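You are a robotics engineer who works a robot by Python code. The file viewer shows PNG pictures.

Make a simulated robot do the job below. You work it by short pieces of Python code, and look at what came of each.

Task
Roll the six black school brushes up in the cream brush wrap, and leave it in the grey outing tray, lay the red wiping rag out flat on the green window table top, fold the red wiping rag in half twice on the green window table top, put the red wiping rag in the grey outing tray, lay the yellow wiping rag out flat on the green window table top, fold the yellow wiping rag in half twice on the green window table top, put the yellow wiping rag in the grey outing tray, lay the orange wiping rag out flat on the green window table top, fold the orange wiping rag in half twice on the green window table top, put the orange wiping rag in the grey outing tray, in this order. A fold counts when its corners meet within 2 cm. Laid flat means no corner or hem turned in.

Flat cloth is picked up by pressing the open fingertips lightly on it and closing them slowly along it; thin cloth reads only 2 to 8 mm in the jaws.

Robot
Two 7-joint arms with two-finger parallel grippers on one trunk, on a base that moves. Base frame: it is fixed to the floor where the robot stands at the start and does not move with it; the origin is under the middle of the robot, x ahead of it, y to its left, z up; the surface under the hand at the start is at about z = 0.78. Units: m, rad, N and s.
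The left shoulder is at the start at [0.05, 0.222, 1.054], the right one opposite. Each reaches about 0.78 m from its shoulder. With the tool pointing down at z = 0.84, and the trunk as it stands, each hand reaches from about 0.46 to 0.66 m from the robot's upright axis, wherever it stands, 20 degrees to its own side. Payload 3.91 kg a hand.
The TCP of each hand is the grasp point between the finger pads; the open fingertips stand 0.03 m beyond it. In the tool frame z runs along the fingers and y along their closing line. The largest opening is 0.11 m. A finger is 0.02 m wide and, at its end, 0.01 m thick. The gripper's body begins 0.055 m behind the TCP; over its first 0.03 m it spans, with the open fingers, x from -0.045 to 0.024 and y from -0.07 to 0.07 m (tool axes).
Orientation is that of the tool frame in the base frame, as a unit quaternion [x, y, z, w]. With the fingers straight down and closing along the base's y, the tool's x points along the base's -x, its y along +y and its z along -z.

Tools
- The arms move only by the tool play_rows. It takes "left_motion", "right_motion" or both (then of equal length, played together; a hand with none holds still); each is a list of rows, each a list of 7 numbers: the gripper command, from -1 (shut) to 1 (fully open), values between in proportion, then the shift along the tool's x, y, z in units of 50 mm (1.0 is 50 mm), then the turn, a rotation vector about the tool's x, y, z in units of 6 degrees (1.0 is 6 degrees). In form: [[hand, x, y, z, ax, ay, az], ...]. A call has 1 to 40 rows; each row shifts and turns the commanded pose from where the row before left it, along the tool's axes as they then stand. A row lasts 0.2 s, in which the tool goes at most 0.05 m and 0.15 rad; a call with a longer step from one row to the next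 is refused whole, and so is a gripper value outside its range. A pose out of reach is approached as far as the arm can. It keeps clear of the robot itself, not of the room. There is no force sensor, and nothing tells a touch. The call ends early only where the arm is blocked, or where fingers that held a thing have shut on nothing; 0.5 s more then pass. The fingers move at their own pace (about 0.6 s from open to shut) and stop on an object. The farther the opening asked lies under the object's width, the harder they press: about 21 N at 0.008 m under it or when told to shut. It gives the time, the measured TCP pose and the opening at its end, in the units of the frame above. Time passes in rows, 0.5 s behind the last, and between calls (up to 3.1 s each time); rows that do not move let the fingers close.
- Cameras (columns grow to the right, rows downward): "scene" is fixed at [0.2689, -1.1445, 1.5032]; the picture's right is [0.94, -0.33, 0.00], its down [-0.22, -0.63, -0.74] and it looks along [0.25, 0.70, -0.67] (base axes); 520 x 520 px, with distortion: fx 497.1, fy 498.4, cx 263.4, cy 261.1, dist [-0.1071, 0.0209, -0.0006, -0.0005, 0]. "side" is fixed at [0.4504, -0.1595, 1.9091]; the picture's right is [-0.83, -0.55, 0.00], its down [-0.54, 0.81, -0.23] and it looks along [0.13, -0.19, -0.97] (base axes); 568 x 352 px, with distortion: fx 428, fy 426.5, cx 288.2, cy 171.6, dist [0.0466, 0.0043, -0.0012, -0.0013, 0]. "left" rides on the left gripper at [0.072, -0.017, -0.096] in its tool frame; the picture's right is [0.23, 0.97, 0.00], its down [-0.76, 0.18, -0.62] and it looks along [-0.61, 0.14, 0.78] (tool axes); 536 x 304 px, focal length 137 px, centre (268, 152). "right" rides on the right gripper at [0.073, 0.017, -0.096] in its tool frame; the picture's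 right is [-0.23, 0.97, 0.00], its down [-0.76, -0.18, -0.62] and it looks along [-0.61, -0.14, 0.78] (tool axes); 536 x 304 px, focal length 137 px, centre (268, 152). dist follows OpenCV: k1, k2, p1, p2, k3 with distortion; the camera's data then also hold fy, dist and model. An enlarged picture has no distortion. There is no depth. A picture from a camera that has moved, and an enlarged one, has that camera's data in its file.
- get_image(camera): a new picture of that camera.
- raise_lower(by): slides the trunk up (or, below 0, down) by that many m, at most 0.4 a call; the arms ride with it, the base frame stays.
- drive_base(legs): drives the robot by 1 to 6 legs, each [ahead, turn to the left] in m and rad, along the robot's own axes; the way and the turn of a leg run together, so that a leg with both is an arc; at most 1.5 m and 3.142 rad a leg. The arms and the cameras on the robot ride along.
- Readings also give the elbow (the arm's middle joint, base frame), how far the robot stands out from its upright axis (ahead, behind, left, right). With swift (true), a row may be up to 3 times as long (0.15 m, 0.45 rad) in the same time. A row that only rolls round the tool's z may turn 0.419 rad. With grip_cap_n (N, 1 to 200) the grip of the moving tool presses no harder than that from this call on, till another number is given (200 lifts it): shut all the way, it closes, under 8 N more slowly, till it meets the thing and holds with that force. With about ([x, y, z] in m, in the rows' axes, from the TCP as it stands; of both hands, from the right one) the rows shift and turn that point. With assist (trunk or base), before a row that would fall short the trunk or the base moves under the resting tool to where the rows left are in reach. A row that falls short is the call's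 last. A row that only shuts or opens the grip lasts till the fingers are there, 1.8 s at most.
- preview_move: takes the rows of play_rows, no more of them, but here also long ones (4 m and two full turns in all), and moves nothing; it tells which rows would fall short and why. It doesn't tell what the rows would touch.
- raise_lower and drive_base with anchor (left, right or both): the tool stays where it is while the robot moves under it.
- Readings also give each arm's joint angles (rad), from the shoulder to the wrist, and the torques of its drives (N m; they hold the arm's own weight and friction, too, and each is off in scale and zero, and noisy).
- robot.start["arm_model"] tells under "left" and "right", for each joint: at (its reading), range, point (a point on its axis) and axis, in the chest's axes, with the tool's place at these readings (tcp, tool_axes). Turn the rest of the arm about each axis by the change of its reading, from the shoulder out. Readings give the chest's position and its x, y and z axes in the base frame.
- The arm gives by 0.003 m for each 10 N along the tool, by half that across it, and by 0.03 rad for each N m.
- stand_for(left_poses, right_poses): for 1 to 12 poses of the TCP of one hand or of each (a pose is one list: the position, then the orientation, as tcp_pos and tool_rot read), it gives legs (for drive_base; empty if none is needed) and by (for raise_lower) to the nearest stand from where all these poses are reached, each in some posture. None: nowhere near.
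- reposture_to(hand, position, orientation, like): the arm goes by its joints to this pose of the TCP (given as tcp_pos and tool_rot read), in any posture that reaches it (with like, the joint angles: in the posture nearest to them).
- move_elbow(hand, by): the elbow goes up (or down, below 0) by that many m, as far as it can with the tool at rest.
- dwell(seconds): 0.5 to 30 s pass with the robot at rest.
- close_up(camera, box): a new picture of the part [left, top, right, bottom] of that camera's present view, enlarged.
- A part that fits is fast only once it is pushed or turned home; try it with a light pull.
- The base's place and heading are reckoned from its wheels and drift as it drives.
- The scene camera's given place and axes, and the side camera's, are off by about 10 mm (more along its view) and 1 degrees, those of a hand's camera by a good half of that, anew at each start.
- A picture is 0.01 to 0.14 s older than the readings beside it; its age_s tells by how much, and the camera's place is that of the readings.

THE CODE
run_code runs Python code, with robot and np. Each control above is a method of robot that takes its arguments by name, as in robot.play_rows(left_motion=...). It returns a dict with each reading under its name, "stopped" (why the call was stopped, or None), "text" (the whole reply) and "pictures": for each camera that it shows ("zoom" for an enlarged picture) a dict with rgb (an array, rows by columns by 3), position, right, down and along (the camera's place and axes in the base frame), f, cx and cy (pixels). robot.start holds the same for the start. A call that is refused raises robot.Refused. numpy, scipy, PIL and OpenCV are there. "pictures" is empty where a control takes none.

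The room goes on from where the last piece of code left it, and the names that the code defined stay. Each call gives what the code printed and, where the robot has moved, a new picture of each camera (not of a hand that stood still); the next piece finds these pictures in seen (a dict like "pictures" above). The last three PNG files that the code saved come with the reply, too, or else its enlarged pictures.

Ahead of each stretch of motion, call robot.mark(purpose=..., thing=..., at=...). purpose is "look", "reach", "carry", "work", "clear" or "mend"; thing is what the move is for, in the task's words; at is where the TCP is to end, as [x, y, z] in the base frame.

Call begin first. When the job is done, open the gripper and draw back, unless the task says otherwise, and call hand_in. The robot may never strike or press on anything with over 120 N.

Request:
begin()

```text
The code runs in /workdir/runs/start0.
time_s: 0.0
left_tcp_pos: [0.4004, -0.0492, 1.0415]
left_tool_rot: [0.0, 1.0, 0.0, 0.0]
left_grip_width: 0.11
left_joint angles: [2.04, 0.072, -1.571, 1.379, -1.115, 1.688, -1.808]
left_joint torques: [11.4, 2.32, 4.91, -1.83, -0.14, 0.06, -0.14]
left_elbow: [0.316, 0.224, 1.189]
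right_tcp_pos: [0.3059, -0.351, 1.0775]
right_tool_rot: [0.0, 1.0, 0.0, 0.0]
right_grip_width: 0.11
right_joint angles: [0.082, 2.065, 0.377, 1.97, -0.927, 1.756, -2.604]
right_joint torques: [5.08, 7.87, 4.97, -2.54, -0.05, -0.01, 0.07]
right_elbow: [0.056, -0.481, 1.203]
trunk travel left (down, up): [-0.296, 0.186]
robot x, y, heading: [-0.0005, 0.0047, -0.0]
stands out: [0.44, 0.29, 0.29, 0.55]
chest position: [0.0, -0.0, 1.0541]
chest axes: [[1.0, 0.0, 0.0], [0.0, 1.0, 0.0], [0.0, 0.0, 1.0]]
at 0 s; pictures: scene, right, left, side
```

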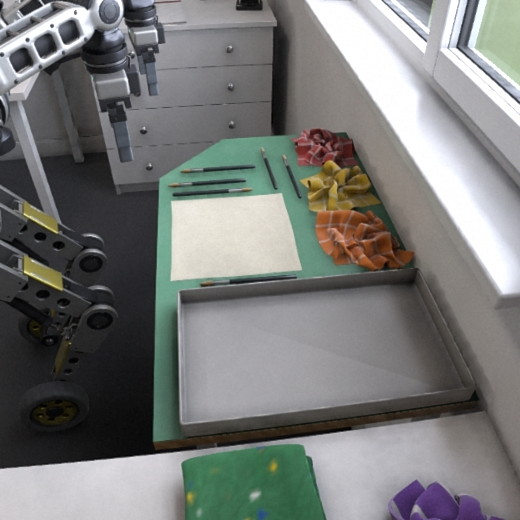

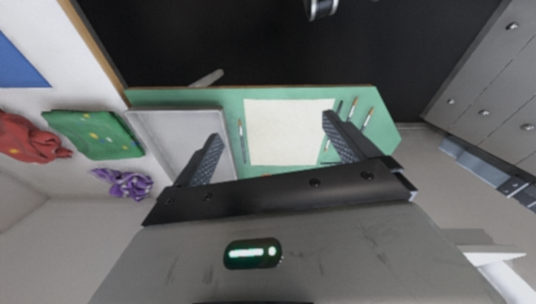

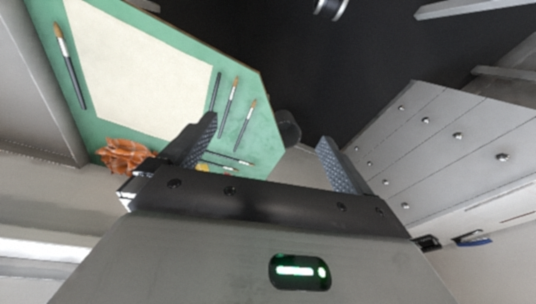

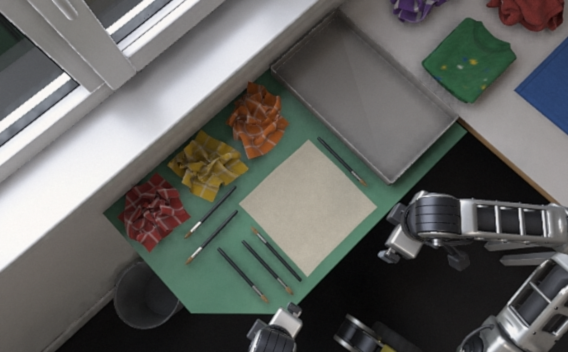

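```python
import json, os
print(os.getcwd(), os.listdir('.'))
s=robot.start
print(s.keys())
for k,v in s.items():
    if k not in('pictures',): print(k, v if k!='arm_model' else json.dumps(v))
for c,p in s['pictures'].items():
    print(c,{k:(v if k!='rgb' else v.shape) for k,v in p.items()})
r=robot.close_up(camera='side',box=[90,70,390,320])
r2=robot.close_up(camera='scene',box=[140,110,440,330])
```

```text
/workdir/runs/start0 ['now.json', '.link', '.new', '.mark', '.shown', 'printed.txt', 'pics']
dict_keys(['stopped', 'text', 'time_s', 'left_tcp_pos', 'left_tool_rot', 'left_grip_width', 'left_joint angles', 'left_joint torques', 'left_elbow', 'right_tcp_pos', 'right_tool_rot', 'right_grip_width', 'right_joint angles', 'right_joint torques', 'right_elbow', 'trunk travel left (down, up)', 'robot x, y, heading', 'stands out', 'chest position', 'chest axes', 'pictures', 'arm_model'])
stopped None
text time_s: 0.0
left_tcp_pos: [0.4004, -0.0492, 1.0415]
left_tool_rot: [0.0, 1.0, 0.0, 0.0]
left_grip_width: 0.11
left_joint angles: [2.04, 0.072, -1.571, 1.379, -1.115, 1.688, -1.808]
left_joint torques: [11.4, 2.32, 4.91, -1.83, -0.14, 0.06, -0.14]
left_elbow: [0.316, 0.224, 1.189]
right_tcp_pos: [0.3059, -0.351, 1.0775]
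right_tool_rot: [0.0, 1.0, 0.0, 0.0]
right_grip_width: 0.11
right_joint angles: [0.082, 2.065, 0.377, 1.97, -0.927, 1.756, -2.604]
right_joint torques: [5.08, 7.87, 4.97, -2.54, -0.05, -0.01, 0.07]
right_elbow: [0.056, -0.481, 1.203]
trunk travel left (down, up): [-0.296, 0.186]
robot x, y, heading: [-0.0005, 0.0047, -0.0]
stands out: [0.44, 0.29, 0.29, 0.55]
chest position: [0.0, -0.0, 1.0541]
chest axes: [[1.0, 0.0, 0.0], [0.0, 1.0, 0.0], [0.0, 0.0, 1.0]]
time_s 0.0
left_tcp_pos [0.4004, -0.0492, 1.0415]
left_tool_rot [0.0, 1.0, 0.0, 0.0]
left_grip_width 0.11
left_joint angles [2.04, 0.072, -1.571, 1.379, -1.115, 1.688, -1.808]
left_joint torques [11.4, 2.32, 4.91, -1.83, -0.14, 0.06, -0.14]
left_elbow [0.316, 0.224, 1.189]
right_tcp_pos [0.3059, -0.351, 1.0775]
right_tool_rot [0.0, 1.0, 0.0, 0.0]
right_grip_width 0.11
right_joint angles [0.082, 2.065, 0.377, 1.97, -0.927, 1.756, -2.604]
right_joint torques [5.08, 7.87, 4.97, -2.54, -0.05, -0.01, 0.07]
right_elbow [0.056, -0.481, 1.203]
trunk travel left (down, up) [-0.296, 0.186]
robot x, y, heading [-0.0005, 0.0047, -0.0]
stands out [0.44, 0.29, 0.29, 0.55]
chest position [0.0, -0.0, 1.0541]
chest axes [[1.0, 0.0, 0.0], [0.0, 1.0, 0.0], [0.0, 0.0, 1.0]]
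arm_model {"left": {"at": [2.03959, 0.07191, -1.57132, 1.37811, -1.11509, 1.68843, -1.80781], "range": [[-1.15192, 2.96706], [-0.40143, 2.56563], [-2.56563, 2.56563], [0.03491, 2.51327], [-2.86234, 2.86234], [-2.00713, 2.00713], [-3.00197, 3.00197]], "point": [[0.05, 0.1578, 0.0], [0.05, 0.2222, 0.0], [0.1294, 0.2287, 0.0402], [0.3161, 0.2237, 0.1348], [0.3548, 0.1399, 0.1543], [0.4006, -0.0491, 0.1774], [0.4005, -0.0491, 0.1224]], "axis": [[0.0, -1.0, 0.0], [-0.4518, 0.0, 0.8921], [-0.8898, -0.0718, -0.4507], [0.4518, 0.0005, -0.8921], [-0.2335, 0.9652, -0.1178], [0.972, 0.235, -0.0009], [0.0008, 0.0006, 1.0]], "slides": [false, false, false, false, false, false, false], "tcp": [0.4004, -0.0492, -0.0126], "tool_axes": [[-1.0, -0.0003, 0.0008], [-0.0003, 1.0, -0.0006], [-0.0008, -0.0006, -1.0]]}, "right": {"at": [0.08255, 2.06438, 0.37647, 1.96995, -0.92712, 1.75632, -2.60473], "range": [[-1.15192, 2.96706], [-0.40143, 2.56563], [-2.56563, 2.56563], [0.03491, 2.51327], [-2.86234, 2.86234], [-2.00713, 2.00713], [-3.00197, 3.00197]], "point": [[0.05, -0.1578, 0.0], [0.05, -0.2222, 0.0], [0.0465, -0.3009, 0.0422], [0.0564, -0.4808, 0.1485], [0.1405, -0.4494, 0.1773], [0.3059, -0.3509, 0.2134], [0.3059, -0.3509, 0.1584]], "axis": [[0.0, -1.0, 0.0], [-0.9966, 0.0, -0.0825], [-0.0391, -0.8806, 0.4722], [-0.434, 0.4406, 0.7858], [0.8445, 0.5028, 0.1845], [-0.5115, 0.8593, -0.0005], [0.0004, -0.0004, -1.0]], "slides": [false, false, false, false, false, false, false], "tcp": [0.3059, -0.351, 0.0234], "tool_axes": [[-1.0, 0.0, -0.0004], [0.0, 1.0, -0.0004], [0.0004, -0.0004, -1.0]]}}
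scene {'position': array([ 0.2689, -1.1445,  1.5032]), 'right': array([ 0.943 , -0.3329,  0.    ]), 'down': array([-0.2235, -0.6333, -0.741 ]), 'along': array([ 0.2466,  0.6987, -0.6716]), 'f': 497.1, 'cx': 263.4, 'cy': 261.1, 'fy': 498.4, 'dist': array([-0.1071,  0.0209, -0.0006, -0.0005,  0.    ]), 'model': 'radial', 'age_s': 0.034, 'rgb': (520, 520, 3)}
right {'position': array([ 0.233 , -0.3342,  1.1741]), 'right': array([ 2.282e-01,  9.736e-01, -1.000e-04]), 'down': array([ 0.7612, -0.1783,  0.6236]), 'along': array([ 0.6072, -0.1423, -0.7817]), 'f': 137.4, 'cx': 268.0, 'cy': 152.0, 'age_s': 0.048, 'rgb': (304, 536, 3)}
left {'position': array([ 0.3276, -0.065 ,  1.1364]), 'right': array([-2.268e-01,  9.740e-01, -3.000e-04]), 'down': array([0.762 , 0.1776, 0.6228]), 'along': array([ 0.6066,  0.141 , -0.7824]), 'f': 137.4, 'cx': 268.0, 'cy': 152.0, 'age_s': 0.031, 'rgb': (304, 536, 3)}
side {'position': array([ 0.4504, -0.1595,  1.9091]), 'right': array([-0.8326, -0.5539,  0.    ]), 'down': array([-0.5386,  0.8095, -0.2336]), 'along': array([ 0.1294, -0.1945, -0.9723]), 'f': 428.0, 'cx': 288.2, 'cy': 171.6, 'fy': 426.5, 'dist': array([ 0.0466,  0.0043, -0.0012, -0.0013,  0.    ]), 'model': 'radial', 'age_s': 0.043, 'rgb': (352, 568, 3)}
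at 0 s; pictures: 002_zoom.png, 003_zoom.png
```

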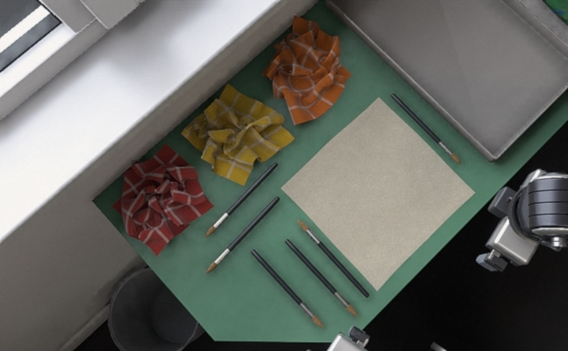

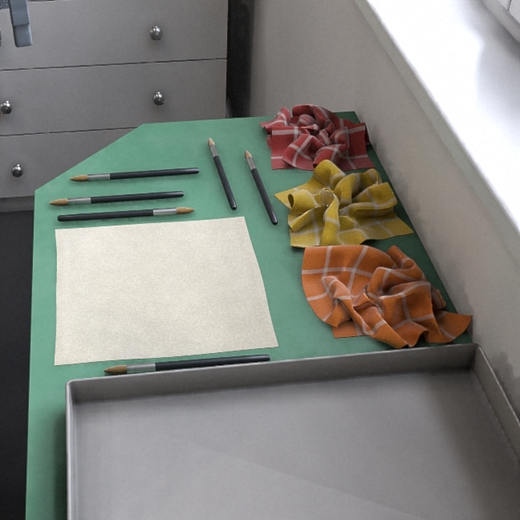

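```python
import cv2
from PIL import Image, ImageDraw
from scipy.spatial.transform import Rotation as Rot
np.set_printoptions(precision=4,suppress=True,linewidth=160)
def KD(p):
    K=np.array([[p['f'],0,p['cx']],[0,p.get('fy',p['f']),p['cy']],[0,0,1.]])
    return K,np.array(p.get('dist',np.zeros(5)),float)
def camR(p): return np.array([p['right'],p['down'],p['along']],float)
def proj(p,P):
    P=np.asarray(P,float); sh=P.shape[:-1]
    Q=(P.reshape(-1,3)-np.array(p['position']))@camR(p).T
    K,D=KD(p)
    x=Q[:,0]/Q[:,2]; y=Q[:,1]/Q[:,2]; r2=x*x+y*y
    k=1+D[0]*r2+D[1]*r2*r2+D[4]*r2**3
    xd=x*k+2*D[2]*x*y+D[3]*(r2+2*x*x); yd=y*k+D[2]*(r2+2*y*y)+2*D[3]*x*y
    uv=np.stack([K[0,0]*xd+K[0,2],K[1,1]*yd+K[1,2]],-1)
    uv[Q[:,2]<=0.005]=-1e4
    return uv.reshape(*sh,2)
def ray(p,uv):
    K,D=KD(p); uv=np.asarray(uv,float).reshape(-1,1,2)
    n=cv2.undistortPoints(uv,K,D).reshape(-1,2)
    d=np.c_[n,np.ones(len(n))]@camR(p)
    return d/np.linalg.norm(d,axis=1,keepdims=True)
def onz(p,uv,z):
    d=ray(p,uv); o=np.array(p['position'])
    out=o+d*((z-o[2])/d[:,2])[:,None]
    return out if np.ndim(uv)>1 else out[0]
def tri(obs):
    A=np.zeros((3,3)); b=np.zeros(3); L=[]
    for p,uv in obs:
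        d=ray(p,uv)[0]; o=np.array(p['position']); M=np.eye(3)-np.outer(d,d); A+=M; b+=M@o; L.append((M,o))
    X=np.linalg.solve(A,b); return X,[float(np.linalg.norm(M@(X-o))) for M,o in L]
def ortho(p,box,z,res=0.001,grid=0.05,name=None,marks=None):
    # picture: up = +x, left = +y ; box = xmin,xmax,ymin,ymax
    x0,x1,y0,y1=box
    xs=np.arange(x1,x0,-res); ys=np.arange(y1,y0,-res)
    X,Y=np.meshgrid(xs,ys,indexing='ij')
    uv=proj(p,np.stack([X,Y,np.full_like(X,z)],-1)).astype(np.float32)
    im=cv2.remap(np.asarray(p['rgb'],np.uint8),uv[...,0],uv[...,1],cv2.INTER_CUBIC)
    raw=im.copy()
    if grid:
        ov=im.copy()
        for gx in np.arange(np.ceil(x0/grid)*grid,x1,grid):
            r=int(round((x1-gx)/res)); cv2.line(ov,(0,r),(im.shape[1],r),(255,255,255),1)
        for gy in np.arange(np.ceil(y0/grid)*grid,y1,grid):
            c=int(round((y1-gy)/res)); cv2.line(ov,(c,0),(c,im.shape[0]),(255,255,255),1)
        im=cv2.addWeighted(ov,0.25,im,0.75,0)
        for gx in np.arange(np.ceil(x0/grid)*grid,x1,grid):
            r=int(round((x1-gx)/res)); cv2.putText(im,'%.2f'%gx,(0,r-2),0,0.38,(0,255,255),1)
        for gy in np.arange(np.ceil(y0/grid)*grid,y1,grid):
            c=int(round((y1-gy)/res)); cv2.putText(im,'%.2f'%gy,(c+1,10),0,0.35,(0,255,255),1)
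    if marks is not None:
        for m in marks:
            cv2.drawMarker(im,(int(round((y1-m[1])/res)),int(round((x1-m[0])/res))),(255,0,255),cv2.MARKER_CROSS,9,1)
    if name: Image.fromarray(im).save(name)
    return im if grid else raw
S0=robot.start['pictures']
zs=r['pictures']['zoom']; zc=r2['pictures']['zoom']
print({k:(v if k!='rgb' else v.shape) for k,v in zs.items()})
for a,b in [((281,189),(244,216)),((380,97),(278,347)),((475,193),(55,365)),((377,291),(55,230)),((214,341),(141,124)),((93,200),(354,112))]:
    print(tri([(zs,a),(zc,b)]))
ortho(S0['side'],(0.3,1.05,-0.95,0.2),0.78,res=0.00115,name='o_side.png');
ortho(S0['scene'],(0.3,1.05,-0.95,0.2),0.78,res=0.00115,name='o_scene.png');
```

```text
{'position': array([ 0.4504, -0.1595,  1.9091]), 'right': array([-0.8326, -0.5539,  0.    ]), 'down': array([-0.5386,  0.8095, -0.2336]), 'along': array([ 0.1294, -0.1945, -0.9723]), 'f': 601.7, 'cx': 350.2, 'cy': 142.6, 'age_s': 0.043, 'rgb': (351, 568, 3)}
(array([ 0.644 , -0.2323,  0.8304]), [0.006464859494418543, 0.006464859494418665])
(array([ 0.5918, -0.4819,  0.8163]), [0.006407236282021567, 0.006407236282021453])
(array([ 0.341 , -0.4245,  0.815 ]), [0.011907288417446349, 0.011907288417446248])
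(array([ 0.3947, -0.1781,  0.8289]), [0.013356007566443732, 0.013356007566443695])
(array([0.5801, 0.0435, 0.8443]), [0.0128111705331193, 0.012811170533119576])
(array([ 0.9112, -0.0304,  0.8433]), [0.0040112302329232, 0.004011230232923085])
at 0 s; pictures: o_side.png, o_scene.png
```

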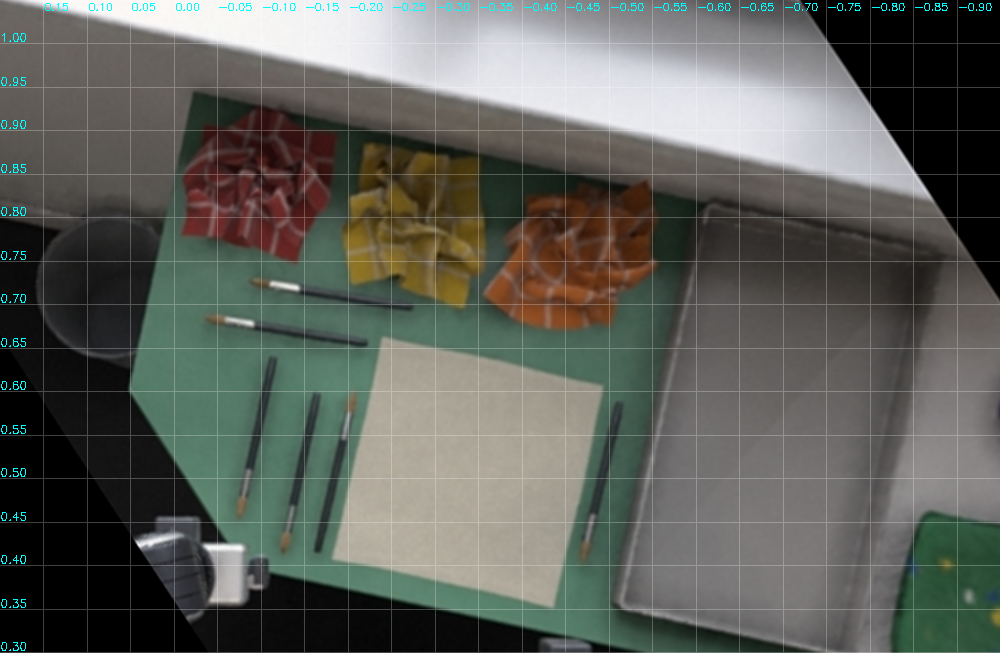

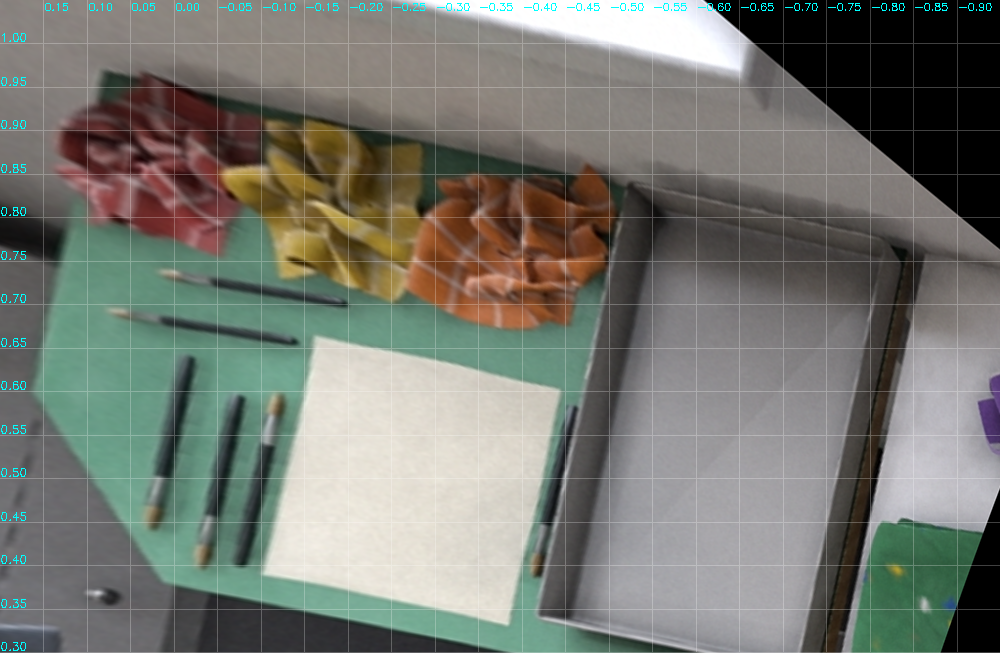

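```python
def cu(cam,box): return robot.close_up(camera=cam,box=[int(b) for b in box])['pictures']['zoom']
def sv(p,name,scale=1):
    im=Image.fromarray(np.asarray(p['rgb'],np.uint8))
    if scale!=1: im=im.resize((int(im.width*scale),int(im.height*scale)),Image.BICUBIC)
    im.save(name)
zl=cu('left',[40,0,300,180]); zr=cu('right',[210,70,410,190]); zs2=cu('scene',[70,0,200,170])
sv(zl,'a.png',2); sv(zr,'b.png',2); sv(zs2,'c.png',2)
for z in (zl,zr,zs2): print(z['rgb'].shape,z['f'],z['cx'],z['cy'])
```

```text
(304, 536, 3) 232.0 433.5 256.7
(304, 536, 3) 348.0 161.6 207.7
(520, 520, 3) 1428.2 641.9 782.1
at 0 s; pictures: a.png, b.png, c.png
```

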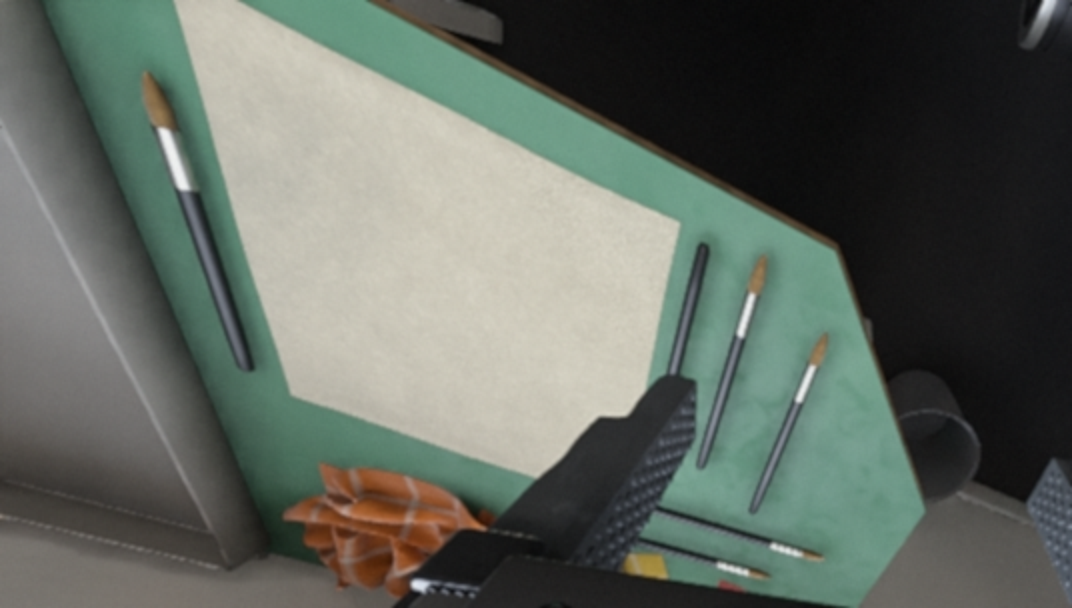

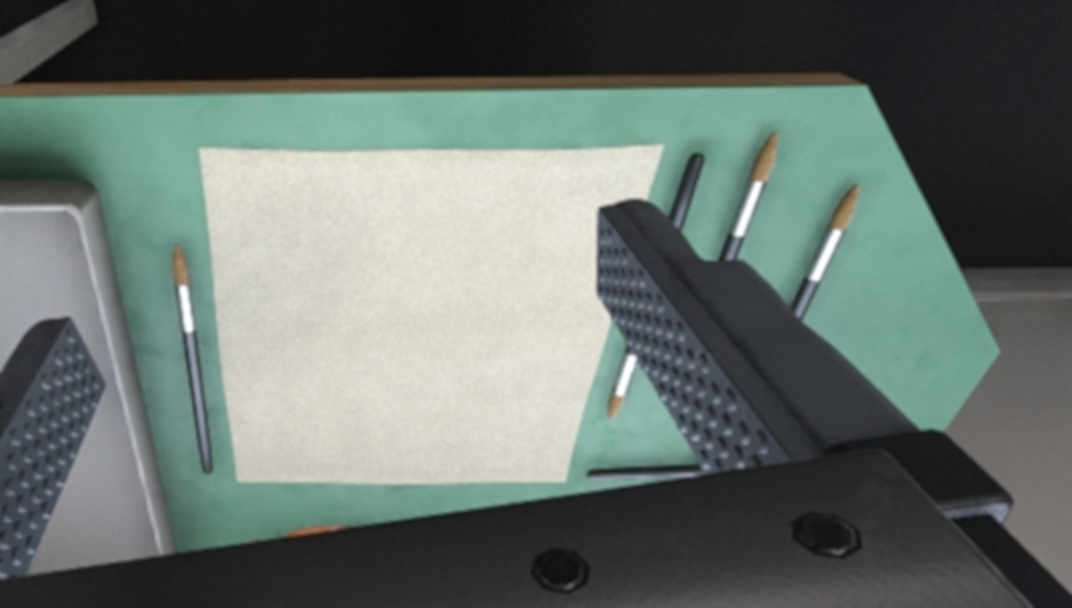

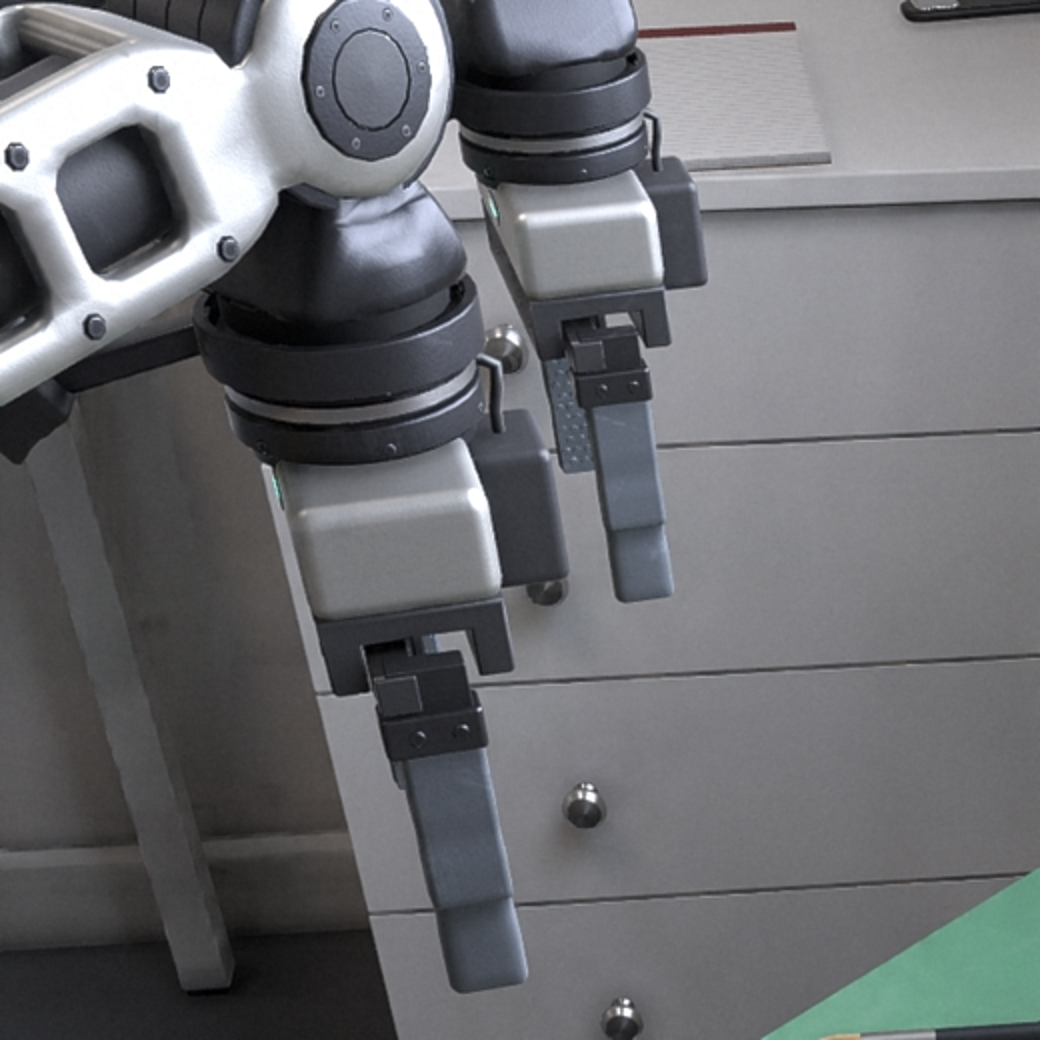

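```python
from scipy.optimize import least_squares
def sub(p,uv,w=4):
    g=cv2.cvtColor(np.asarray(p['rgb'],np.uint8),cv2.COLOR_RGB2GRAY).astype(np.float32)
    c=np.array([[uv]],np.float32)-0.5
    cv2.cornerSubPix(g,c,(w,w),(-1,-1),(3,40,0.01)); o=c[0,0]+0.5
    return o if np.linalg.norm(o-uv)<2.5 else np.array(uv,float)
h=lambda a,b:(a/2,b/2)
OB={
'A':[('side',zs,(281,189)),('scene',zc,(244,216)),('right',zr,h(567,482))],
'B':[('side',zs,(380,97)),('scene',zc,(278,347)),('right',zr,h(238,481)),('left',zl,h(291,394))],
'C':[('side',zs,(475,193)),('scene',zc,(55,365)),('right',zr,h(199,147))],
'D':[('side',zs,(377,291)),('scene',zc,(55,230)),('right',zr,h(664,144)),('left',zl,h(680,222))],
'E':[('side',zs,(214,341)),('scene',zc,(141,124)),('right',zr,h(1000,351)),('left',zl,h(924,513))],
'F':[('scene',zc,(35,189)),('right',zr,h(867,85)),('left',zl,h(837,250))],
'G':[('side',zs,(93,200)),('scene',zc,(354,112))]}
for k in 'ABCD': OB[k]=[(c,p,sub(p,uv)) for c,p,uv in OB[k]]
# brush ends (axis 5 mm above table)
OBb={'t1':[('side',zs,(460,162)),('scene',zc,(104,371)),('right',zr,h(177,245)),('left',zl,h(146,72))],
't3':[('side',zs,(357,316)),('scene',zc,(48,202)),('right',zr,h(776,131)),('left',zl,h(765,255))],
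't4':[('side',zs,(323,326)),('scene',zc,(69,179)),('right',zr,h(858,184)),('left',zl,h(827,334))],
't5':[('side',zs,(207,272)),('scene',zc,(209,137)),('left',zl,h(825,558))],
't6':[('side',zs,(206,236)),('scene',zc,(246,149)),('left',zl,h(772,576))]}
KN=[('scene',zs2,h(488,989),[0.3059,-0.351-0.064,1.0475]),('scene',zs2,h(646,600),[0.4004,-0.0492-0.064,1.0115]),('scene',zs2,h(577,471),[0.4004,-0.0492+0.055,1.0115])]
cams=['side','scene','left','right']
def corr(p,d):
    # d: 3 shift, 3 rotvec, in the camera's own axes
    R=camR(p); q=dict(p); q['position']=np.array(p['position'])+d[:3]@R
    R2=Rot.from_rotvec(d[3:]).as_matrix().T@R
    q['right'],q['down'],q['along']=R2; return q
names=list(OB)+list(OBb); ALL={**OB,**OBb}
def res(x):
    D={c:x[6*i:6*i+6] for i,c in enumerate(cams)}; zt=x[24]; out=[]
    for j,n in enumerate(names):
        P=[x[25+2*j],x[26+2*j],zt+(0.005 if n in OBb else 0.001 if n in 'ABCD' else 0)]
        for c,p,uv in ALL[n]: out+=list((proj(corr(p,D[c]),P)-uv)/(1.5 if n in OBb else 0.8))
    for c,p,uv,P in KN: out+=list((proj(corr(p,D[c]),P)-uv)/2.5)
    for c in cams:
        k=1 if c in('side','scene') else 0.55
        out+=list(D[c][:3]/(k*np.array([.008,.008,.015])))+list(D[c][3:]/(k*0.013))
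    return np.array(out)
x0=np.r_[np.zeros(24),0.8,np.concatenate([onz(ALL[n][0][1],ALL[n][0][2],0.8)[:2] for n in names])]
sol=least_squares(res,x0); x=sol.x
print(sol.cost, 'zt',x[24], np.sqrt(np.linalg.inv(sol.jac.T@sol.jac)[24,24]))
for i,c in enumerate(cams): print(c,x[6*i:6*i+3],np.degrees(x[6*i+3:6*i+6]))
for j,n in enumerate(names): print(n,x[25+2*j:27+2*j])
print(res(x).round(1))
```

```text
18.47543571938892 zt 0.7755801048608686 0.003439165303099561
side [ 0.0002  0.0029 -0.0053] [-0.1794  0.1609  0.0534]
scene [-0.0014  0.0058  0.0251] [-1.5658  0.9667  0.0035]
left [-0.0004  0.0023  0.0009] [-0.0932  0.161  -0.2648]
right [ 0.0009  0.0032 -0.0038] [-0.1074 -0.1195 -0.2562]
A [ 0.6564 -0.2346]
B [ 0.5989 -0.4908]
C [ 0.3421 -0.4327]
D [ 0.3992 -0.1763]
E [0.5952 0.0583]
F [ 0.3916 -0.0721]
G [ 0.9397 -0.0197]
t1 [ 0.3937 -0.4649]
t3 [ 0.4039 -0.1185]
t4 [ 0.4457 -0.0684]
t5 [ 0.6785 -0.0295]
t6 [ 0.72   -0.0815]
[-0.3 -0.4 -0.3 -0.2 -0.2 -0.2 -0.3 -0.2 -0.3  0.2  0.   0.5  0.1 -0.2 -0.1 -0.2 -0.  -0.1 -0.  -0.2 -0.2 -0.4 -0.4 -0.5  0.1  0.1 -0.3 -0.1  0.9 -0.4  1.6
 -0.9 -0.1 -0.5  1.2 -0.8 -0.9  1.1  0.4  0.2 -0.4  0.8  0.2 -0.4 -0.2 -0.7  0.8  1.   0.5 -0.1 -0.1  0.3 -0.1  0.1  0.3  0.6  0.6  0.6  0.   0.1  0.2 -0.1
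 -0.1  1.1  0.4 -0.1 -0.5  0.1  0.  -0.3 -0.6  0.7 -0.1  1.1 -0.4  0.3 -0.7  0.4 -0.4  1.1 -0.4  0.5  0.5 -0.4 -1.3  0.1  0.9  0.2  0.   0.4 -0.4 -0.2  0.2
  0.1 -0.2  0.7  1.7 -2.1  1.3  0.  -0.1  0.5  0.1 -0.2  0.4 -0.6  0.2  0.7 -0.5 -0.3 -0.3 -0.6]
at 0 s; pictures: none, as the robot has not moved
```

```python
CAL={c:x[6*i:6*i+6].copy() for i,c in enumerate(cams)}
ZT=0.776
def cu(cam,box):
    p=robot.close_up(camera=cam,box=[int(round(b)) for b in box])['pictures']['zoom']
    return corr(p,CAL[cam])
def gi(cam):
    return corr(robot.get_image(camera=cam)['pictures'][cam],CAL[cam])
a=cu('scene',[0,170,280,450]); b=cu('side',[300,180,568,352]); c=cu('right',[100,0,400,130])
sv(a,'a.png',2); sv(b,'b.png',2); sv(c,'c.png',2)
```

```text
at 0 s; pictures: a.png, b.png, c.png
```

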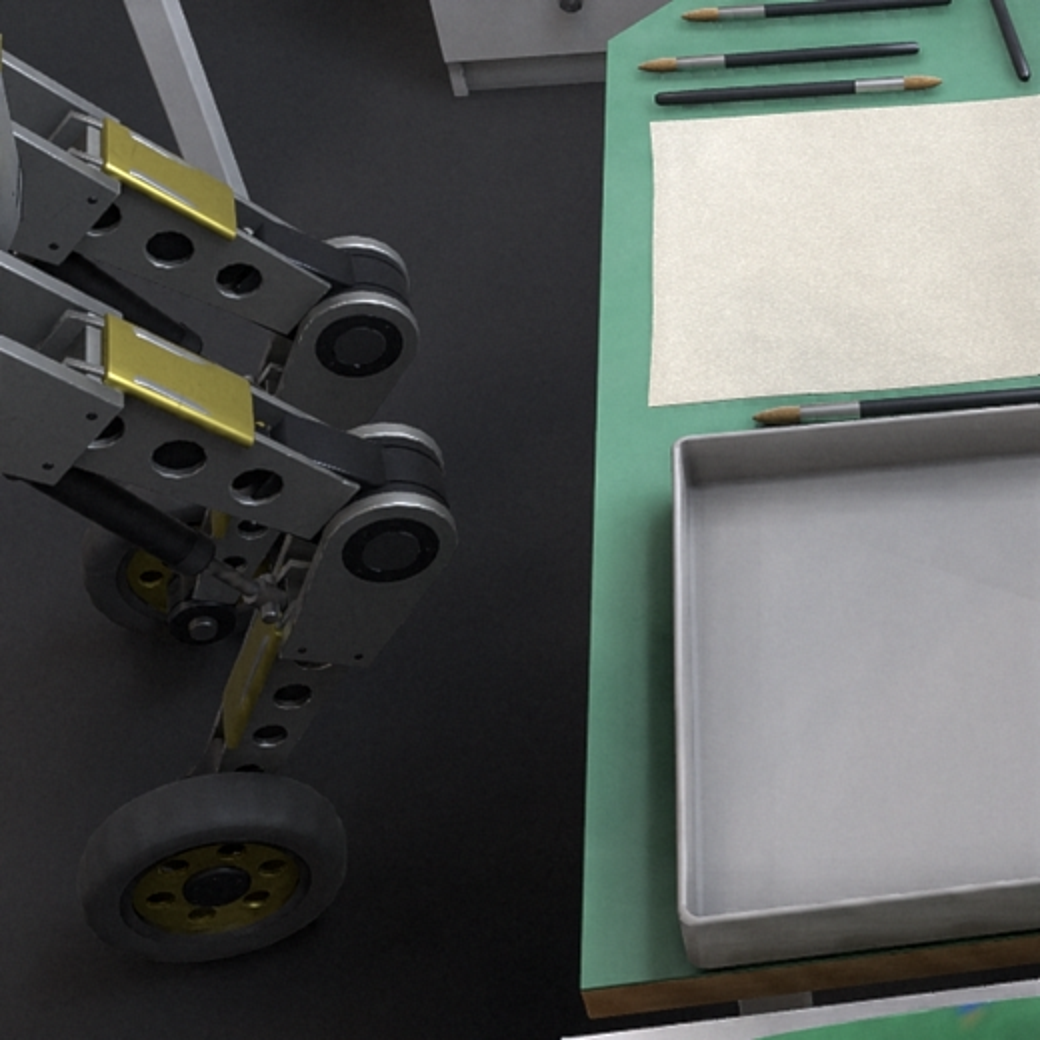

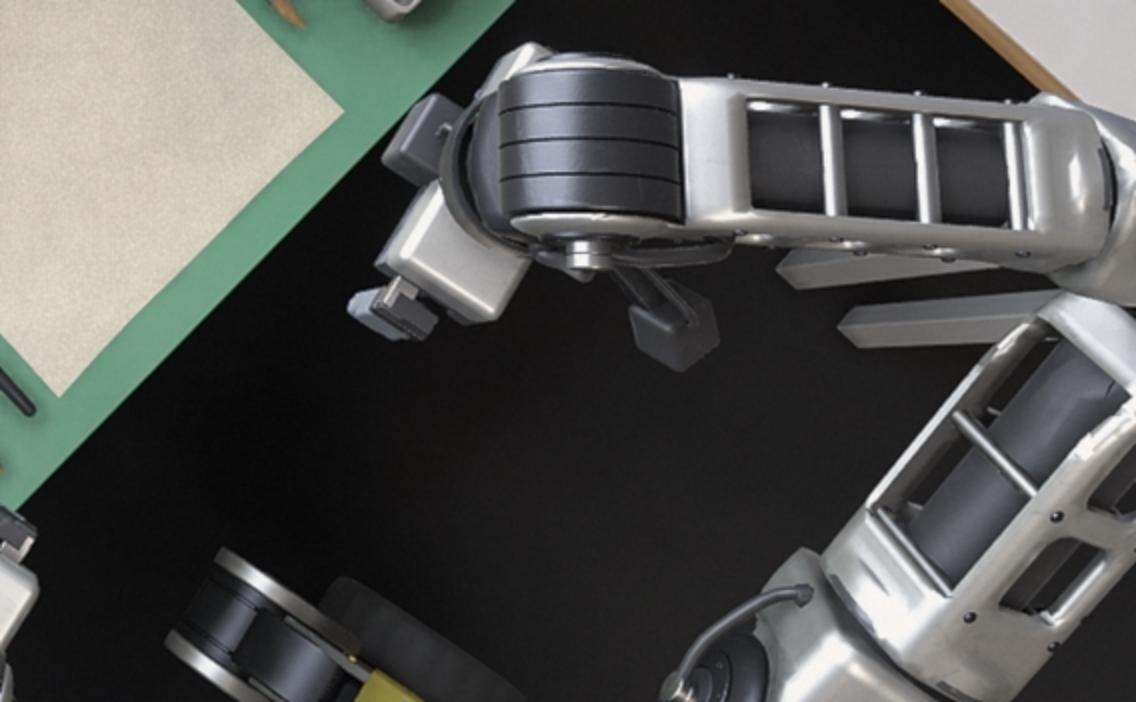

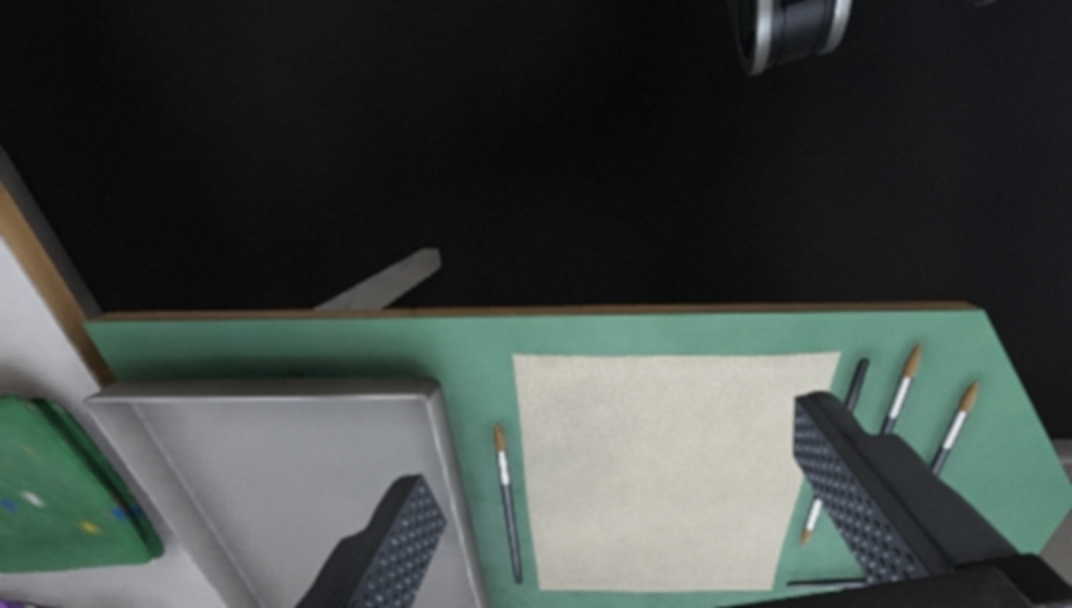

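```python
TH=np.radians(-12.55)
RT=Rot.from_euler('z',TH).as_matrix()   # table axes in base
def T2B(P): return np.asarray(P,float)@RT.T
def B2T(P): return np.asarray(P,float)@RT
def orthoT(p,box,z=None,res=0.001,grid=0.05,name=None,marks=None,gain=1.0):
    z=ZT if z is None else z
    x0,x1,y0,y1=box
    xs=np.arange(x1,x0,-res); ys=np.arange(y1,y0,-res)
    X,Y=np.meshgrid(xs,ys,indexing='ij')
    uv=(proj(p,T2B(np.stack([X,Y,np.full_like(X,z)],-1)))-0.5).astype(np.float32)
    im=cv2.remap(np.asarray(p['rgb'],np.uint8),uv[...,0],uv[...,1],cv2.INTER_CUBIC)
    if gain!=1: im=np.clip(im*gain,0,255).astype(np.uint8)
    if grid:
        ov=im.copy()
        gxs=np.arange(np.ceil(x0/grid)*grid,x1,grid); gys=np.arange(np.ceil(y0/grid)*grid,y1,grid)
        for gx in gxs:
            r=int(round((x1-gx)/res)); cv2.line(ov,(0,r),(im.shape[1],r),(255,255,255),1)
        for gy in gys:
            c=int(round((y1-gy)/res)); cv2.line(ov,(c,0),(c,im.shape[0]),(255,255,255),1)
        im=cv2.addWeighted(ov,0.18,im,0.82,0)
        for gx in gxs:
            r=int(round((x1-gx)/res)); cv2.putText(im,'%.2f'%gx,(0,r-2),0,0.4,(0,255,255),1)
        for gy in gys:
            c=int(round((y1-gy)/res)); cv2.putText(im,'%.2f'%gy,(c+1,10),0,0.4,(0,255,255),1)
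    if marks is not None:
        for m in marks:
            cv2.drawMarker(im,(int(round((y1-m[1])/res)),int(round((x1-m[0])/res))),(255,0,255),cv2.MARKER_CROSS,11,1)
    if name: Image.fromarray(im).save(name)
    return im
def look(cam,box,z=None):
    # enlarged picture covering a table-frame box
    z=ZT if z is None else z
    p=gi(cam); x0,x1,y0,y1=box
    uv=proj(p,T2B([[a,b,z] for a in(x0,x1) for b in(y0,y1)]))
    H,W=p['rgb'].shape[:2]
    lo=np.clip(uv.min(0),0,[W-8,H-8]); hi=np.clip(uv.max(0),8,[W,H])
    return cu(cam,[lo[0],lo[1],hi[0],hi[1]])
bx=(0.38,0.94,-0.45,0.2); p=look('side',bx); orthoT(p,bx,res=0.0006,name='a.png',gain=1.3)
bx=(0.38,0.94,-0.76,-0.33); p=look('side',bx); orthoT(p,bx,res=0.0007,name='b.png',gain=1.3)
p=look('scene',bx); orthoT(p,bx,res=0.0007,name='c.png');
```

```text
at 0 s; pictures: a.png, b.png, c.png
```

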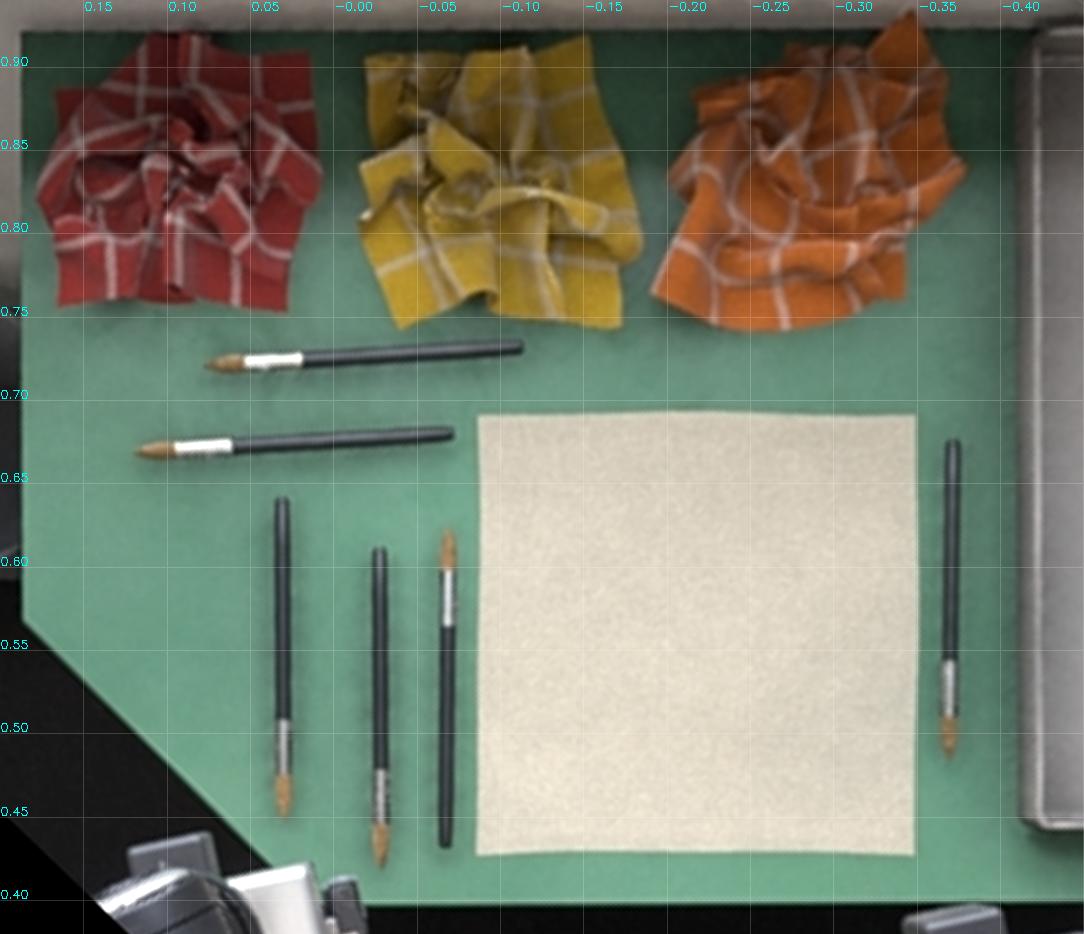

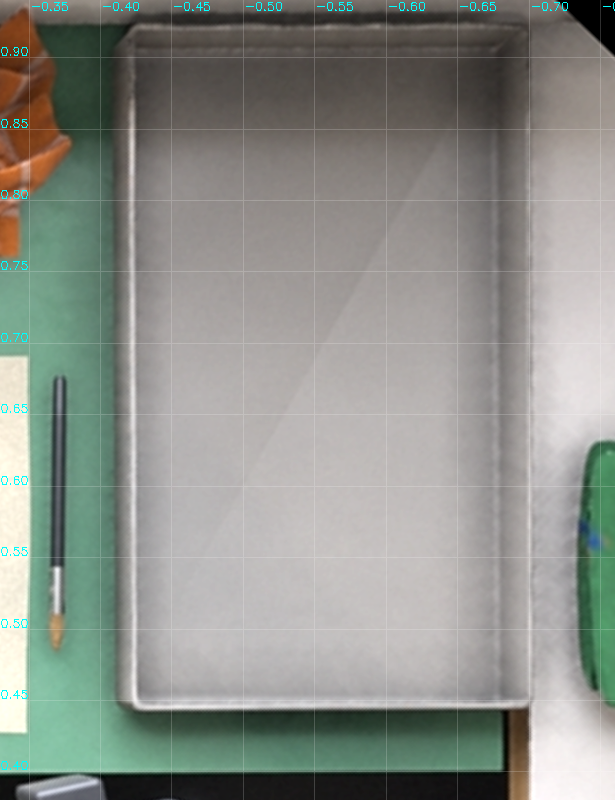

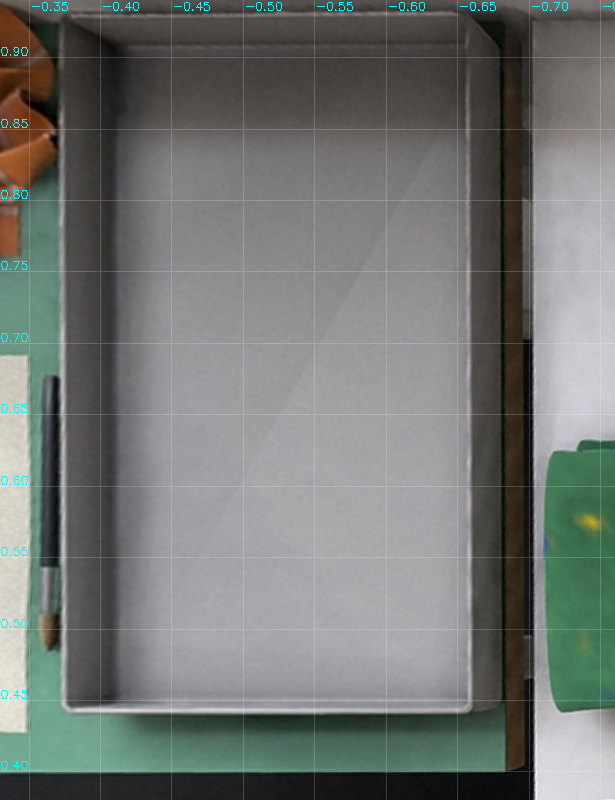

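```python
print('knee',tri([(a,(195,250)),(b,(130,325))]))
AM=robot.start['arm_model']
def rod(ax,t):
    K=np.array([[0,-ax[2],ax[1]],[ax[2],0,-ax[0]],[-ax[1],ax[0],0]]); return np.eye(3)+np.sin(t)*K+(1-np.cos(t))*K@K
MD={s:dict(at=np.array(m['at']),rg=np.array(m['range']),pt=np.array(m['point']),ax=np.array(m['axis'])/np.linalg.norm(m['axis'],axis=1,keepdims=True),tcp=np.array(m['tcp']),R=Rot.from_matrix(np.array(m['tool_axes']).T).as_matrix()) for s,m in AM.items()}
def fk(s,q,jac=False):
    m=MD[s]; R=np.eye(3); t=np.zeros(3); A=[];Pp=[]
    for i in range(7):
        A.append(R@m['ax'][i]); Pp.append(R@m['pt'][i]+t)
        Ri=rod(m['ax'][i],q[i]-m['at'][i]); t=R@(m['pt'][i]-Ri@m['pt'][i])+t; R=R@Ri
    p=R@m['tcp']+t; Rt=R@m['R']
    if not jac: return p,Rt,np.array(Pp)
    A=np.array(A);Pp=np.array(Pp)
    return p,Rt,np.r_[np.cross(A,p-Pp).T,A.T]
def ik(s,p,R,q0,it=60,mg=0.04):
    m=MD[s]; q=np.array(q0,float); lo=m['rg'][:,0]+mg; hi=m['rg'][:,1]-mg
    for k in range(it):
        pp,Rt,J=fk(s,q,True)
        e=np.r_[p-pp,0.3*Rot.from_matrix(R@Rt.T).as_rotvec()]; J=J*np.array([1,1,1,.3,.3,.3])[:,None]
        if np.linalg.norm(e)<3e-4: return q,True
        Jm=J.copy()
        for _ in range(3):
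            dq=Jm.T@np.linalg.solve(Jm@Jm.T+2e-4*np.eye(6),e)
            bad=((q<=lo)&(dq<0))|((q>=hi)&(dq>0))
            if not bad.any(): break
            Jm[:,bad]=0
        n=np.abs(dq).max()
        if n>0.3: dq*=0.3/n
        q=np.clip(q+dq,lo,hi)
    return q,False
for s in MD:
    p,R,Pp=fk(s,np.zeros(7)); print(s,p,'\n',R,'\n',Pp)
# sill
a=cu('scene',[300,0,520,330]); b=cu('side',[0,0,400,300]); sv(a,'a.png',2); sv(b,'b.png',2)
```

```text
knee (array([ 0.1523, -0.1083,  0.4178]), [0.010611970615525563, 0.010611970615525582])
left [ 0.0501  0.2222 -0.7757] 
 [[-1.     -0.0001  0.    ]
 [-0.0001  1.      0.0001]
 [-0.      0.0001 -1.    ]] 
 [[ 0.05    0.1578  0.    ]
 [ 0.05    0.2222  0.    ]
 [ 0.05    0.2223 -0.0892]
 [ 0.07    0.2223 -0.2976]
 [ 0.0501  0.2223 -0.3898]
 [ 0.0501  0.2222 -0.5857]
 [ 0.0501  0.2222 -0.6407]]
right [ 0.05   -0.2222 -0.7756] 
 [[-1.      0.0002 -0.    ]
 [ 0.0002  1.      0.    ]
 [ 0.      0.     -1.    ]] 
 [[ 0.05   -0.1578  0.    ]
 [ 0.05   -0.2222  0.    ]
 [ 0.05   -0.2222 -0.0894]
 [ 0.07   -0.2222 -0.2976]
 [ 0.05   -0.2221 -0.3897]
 [ 0.05   -0.2222 -0.5856]
 [ 0.0501 -0.2222 -0.6406]]
at 0 s; pictures: a.png, b.png
```

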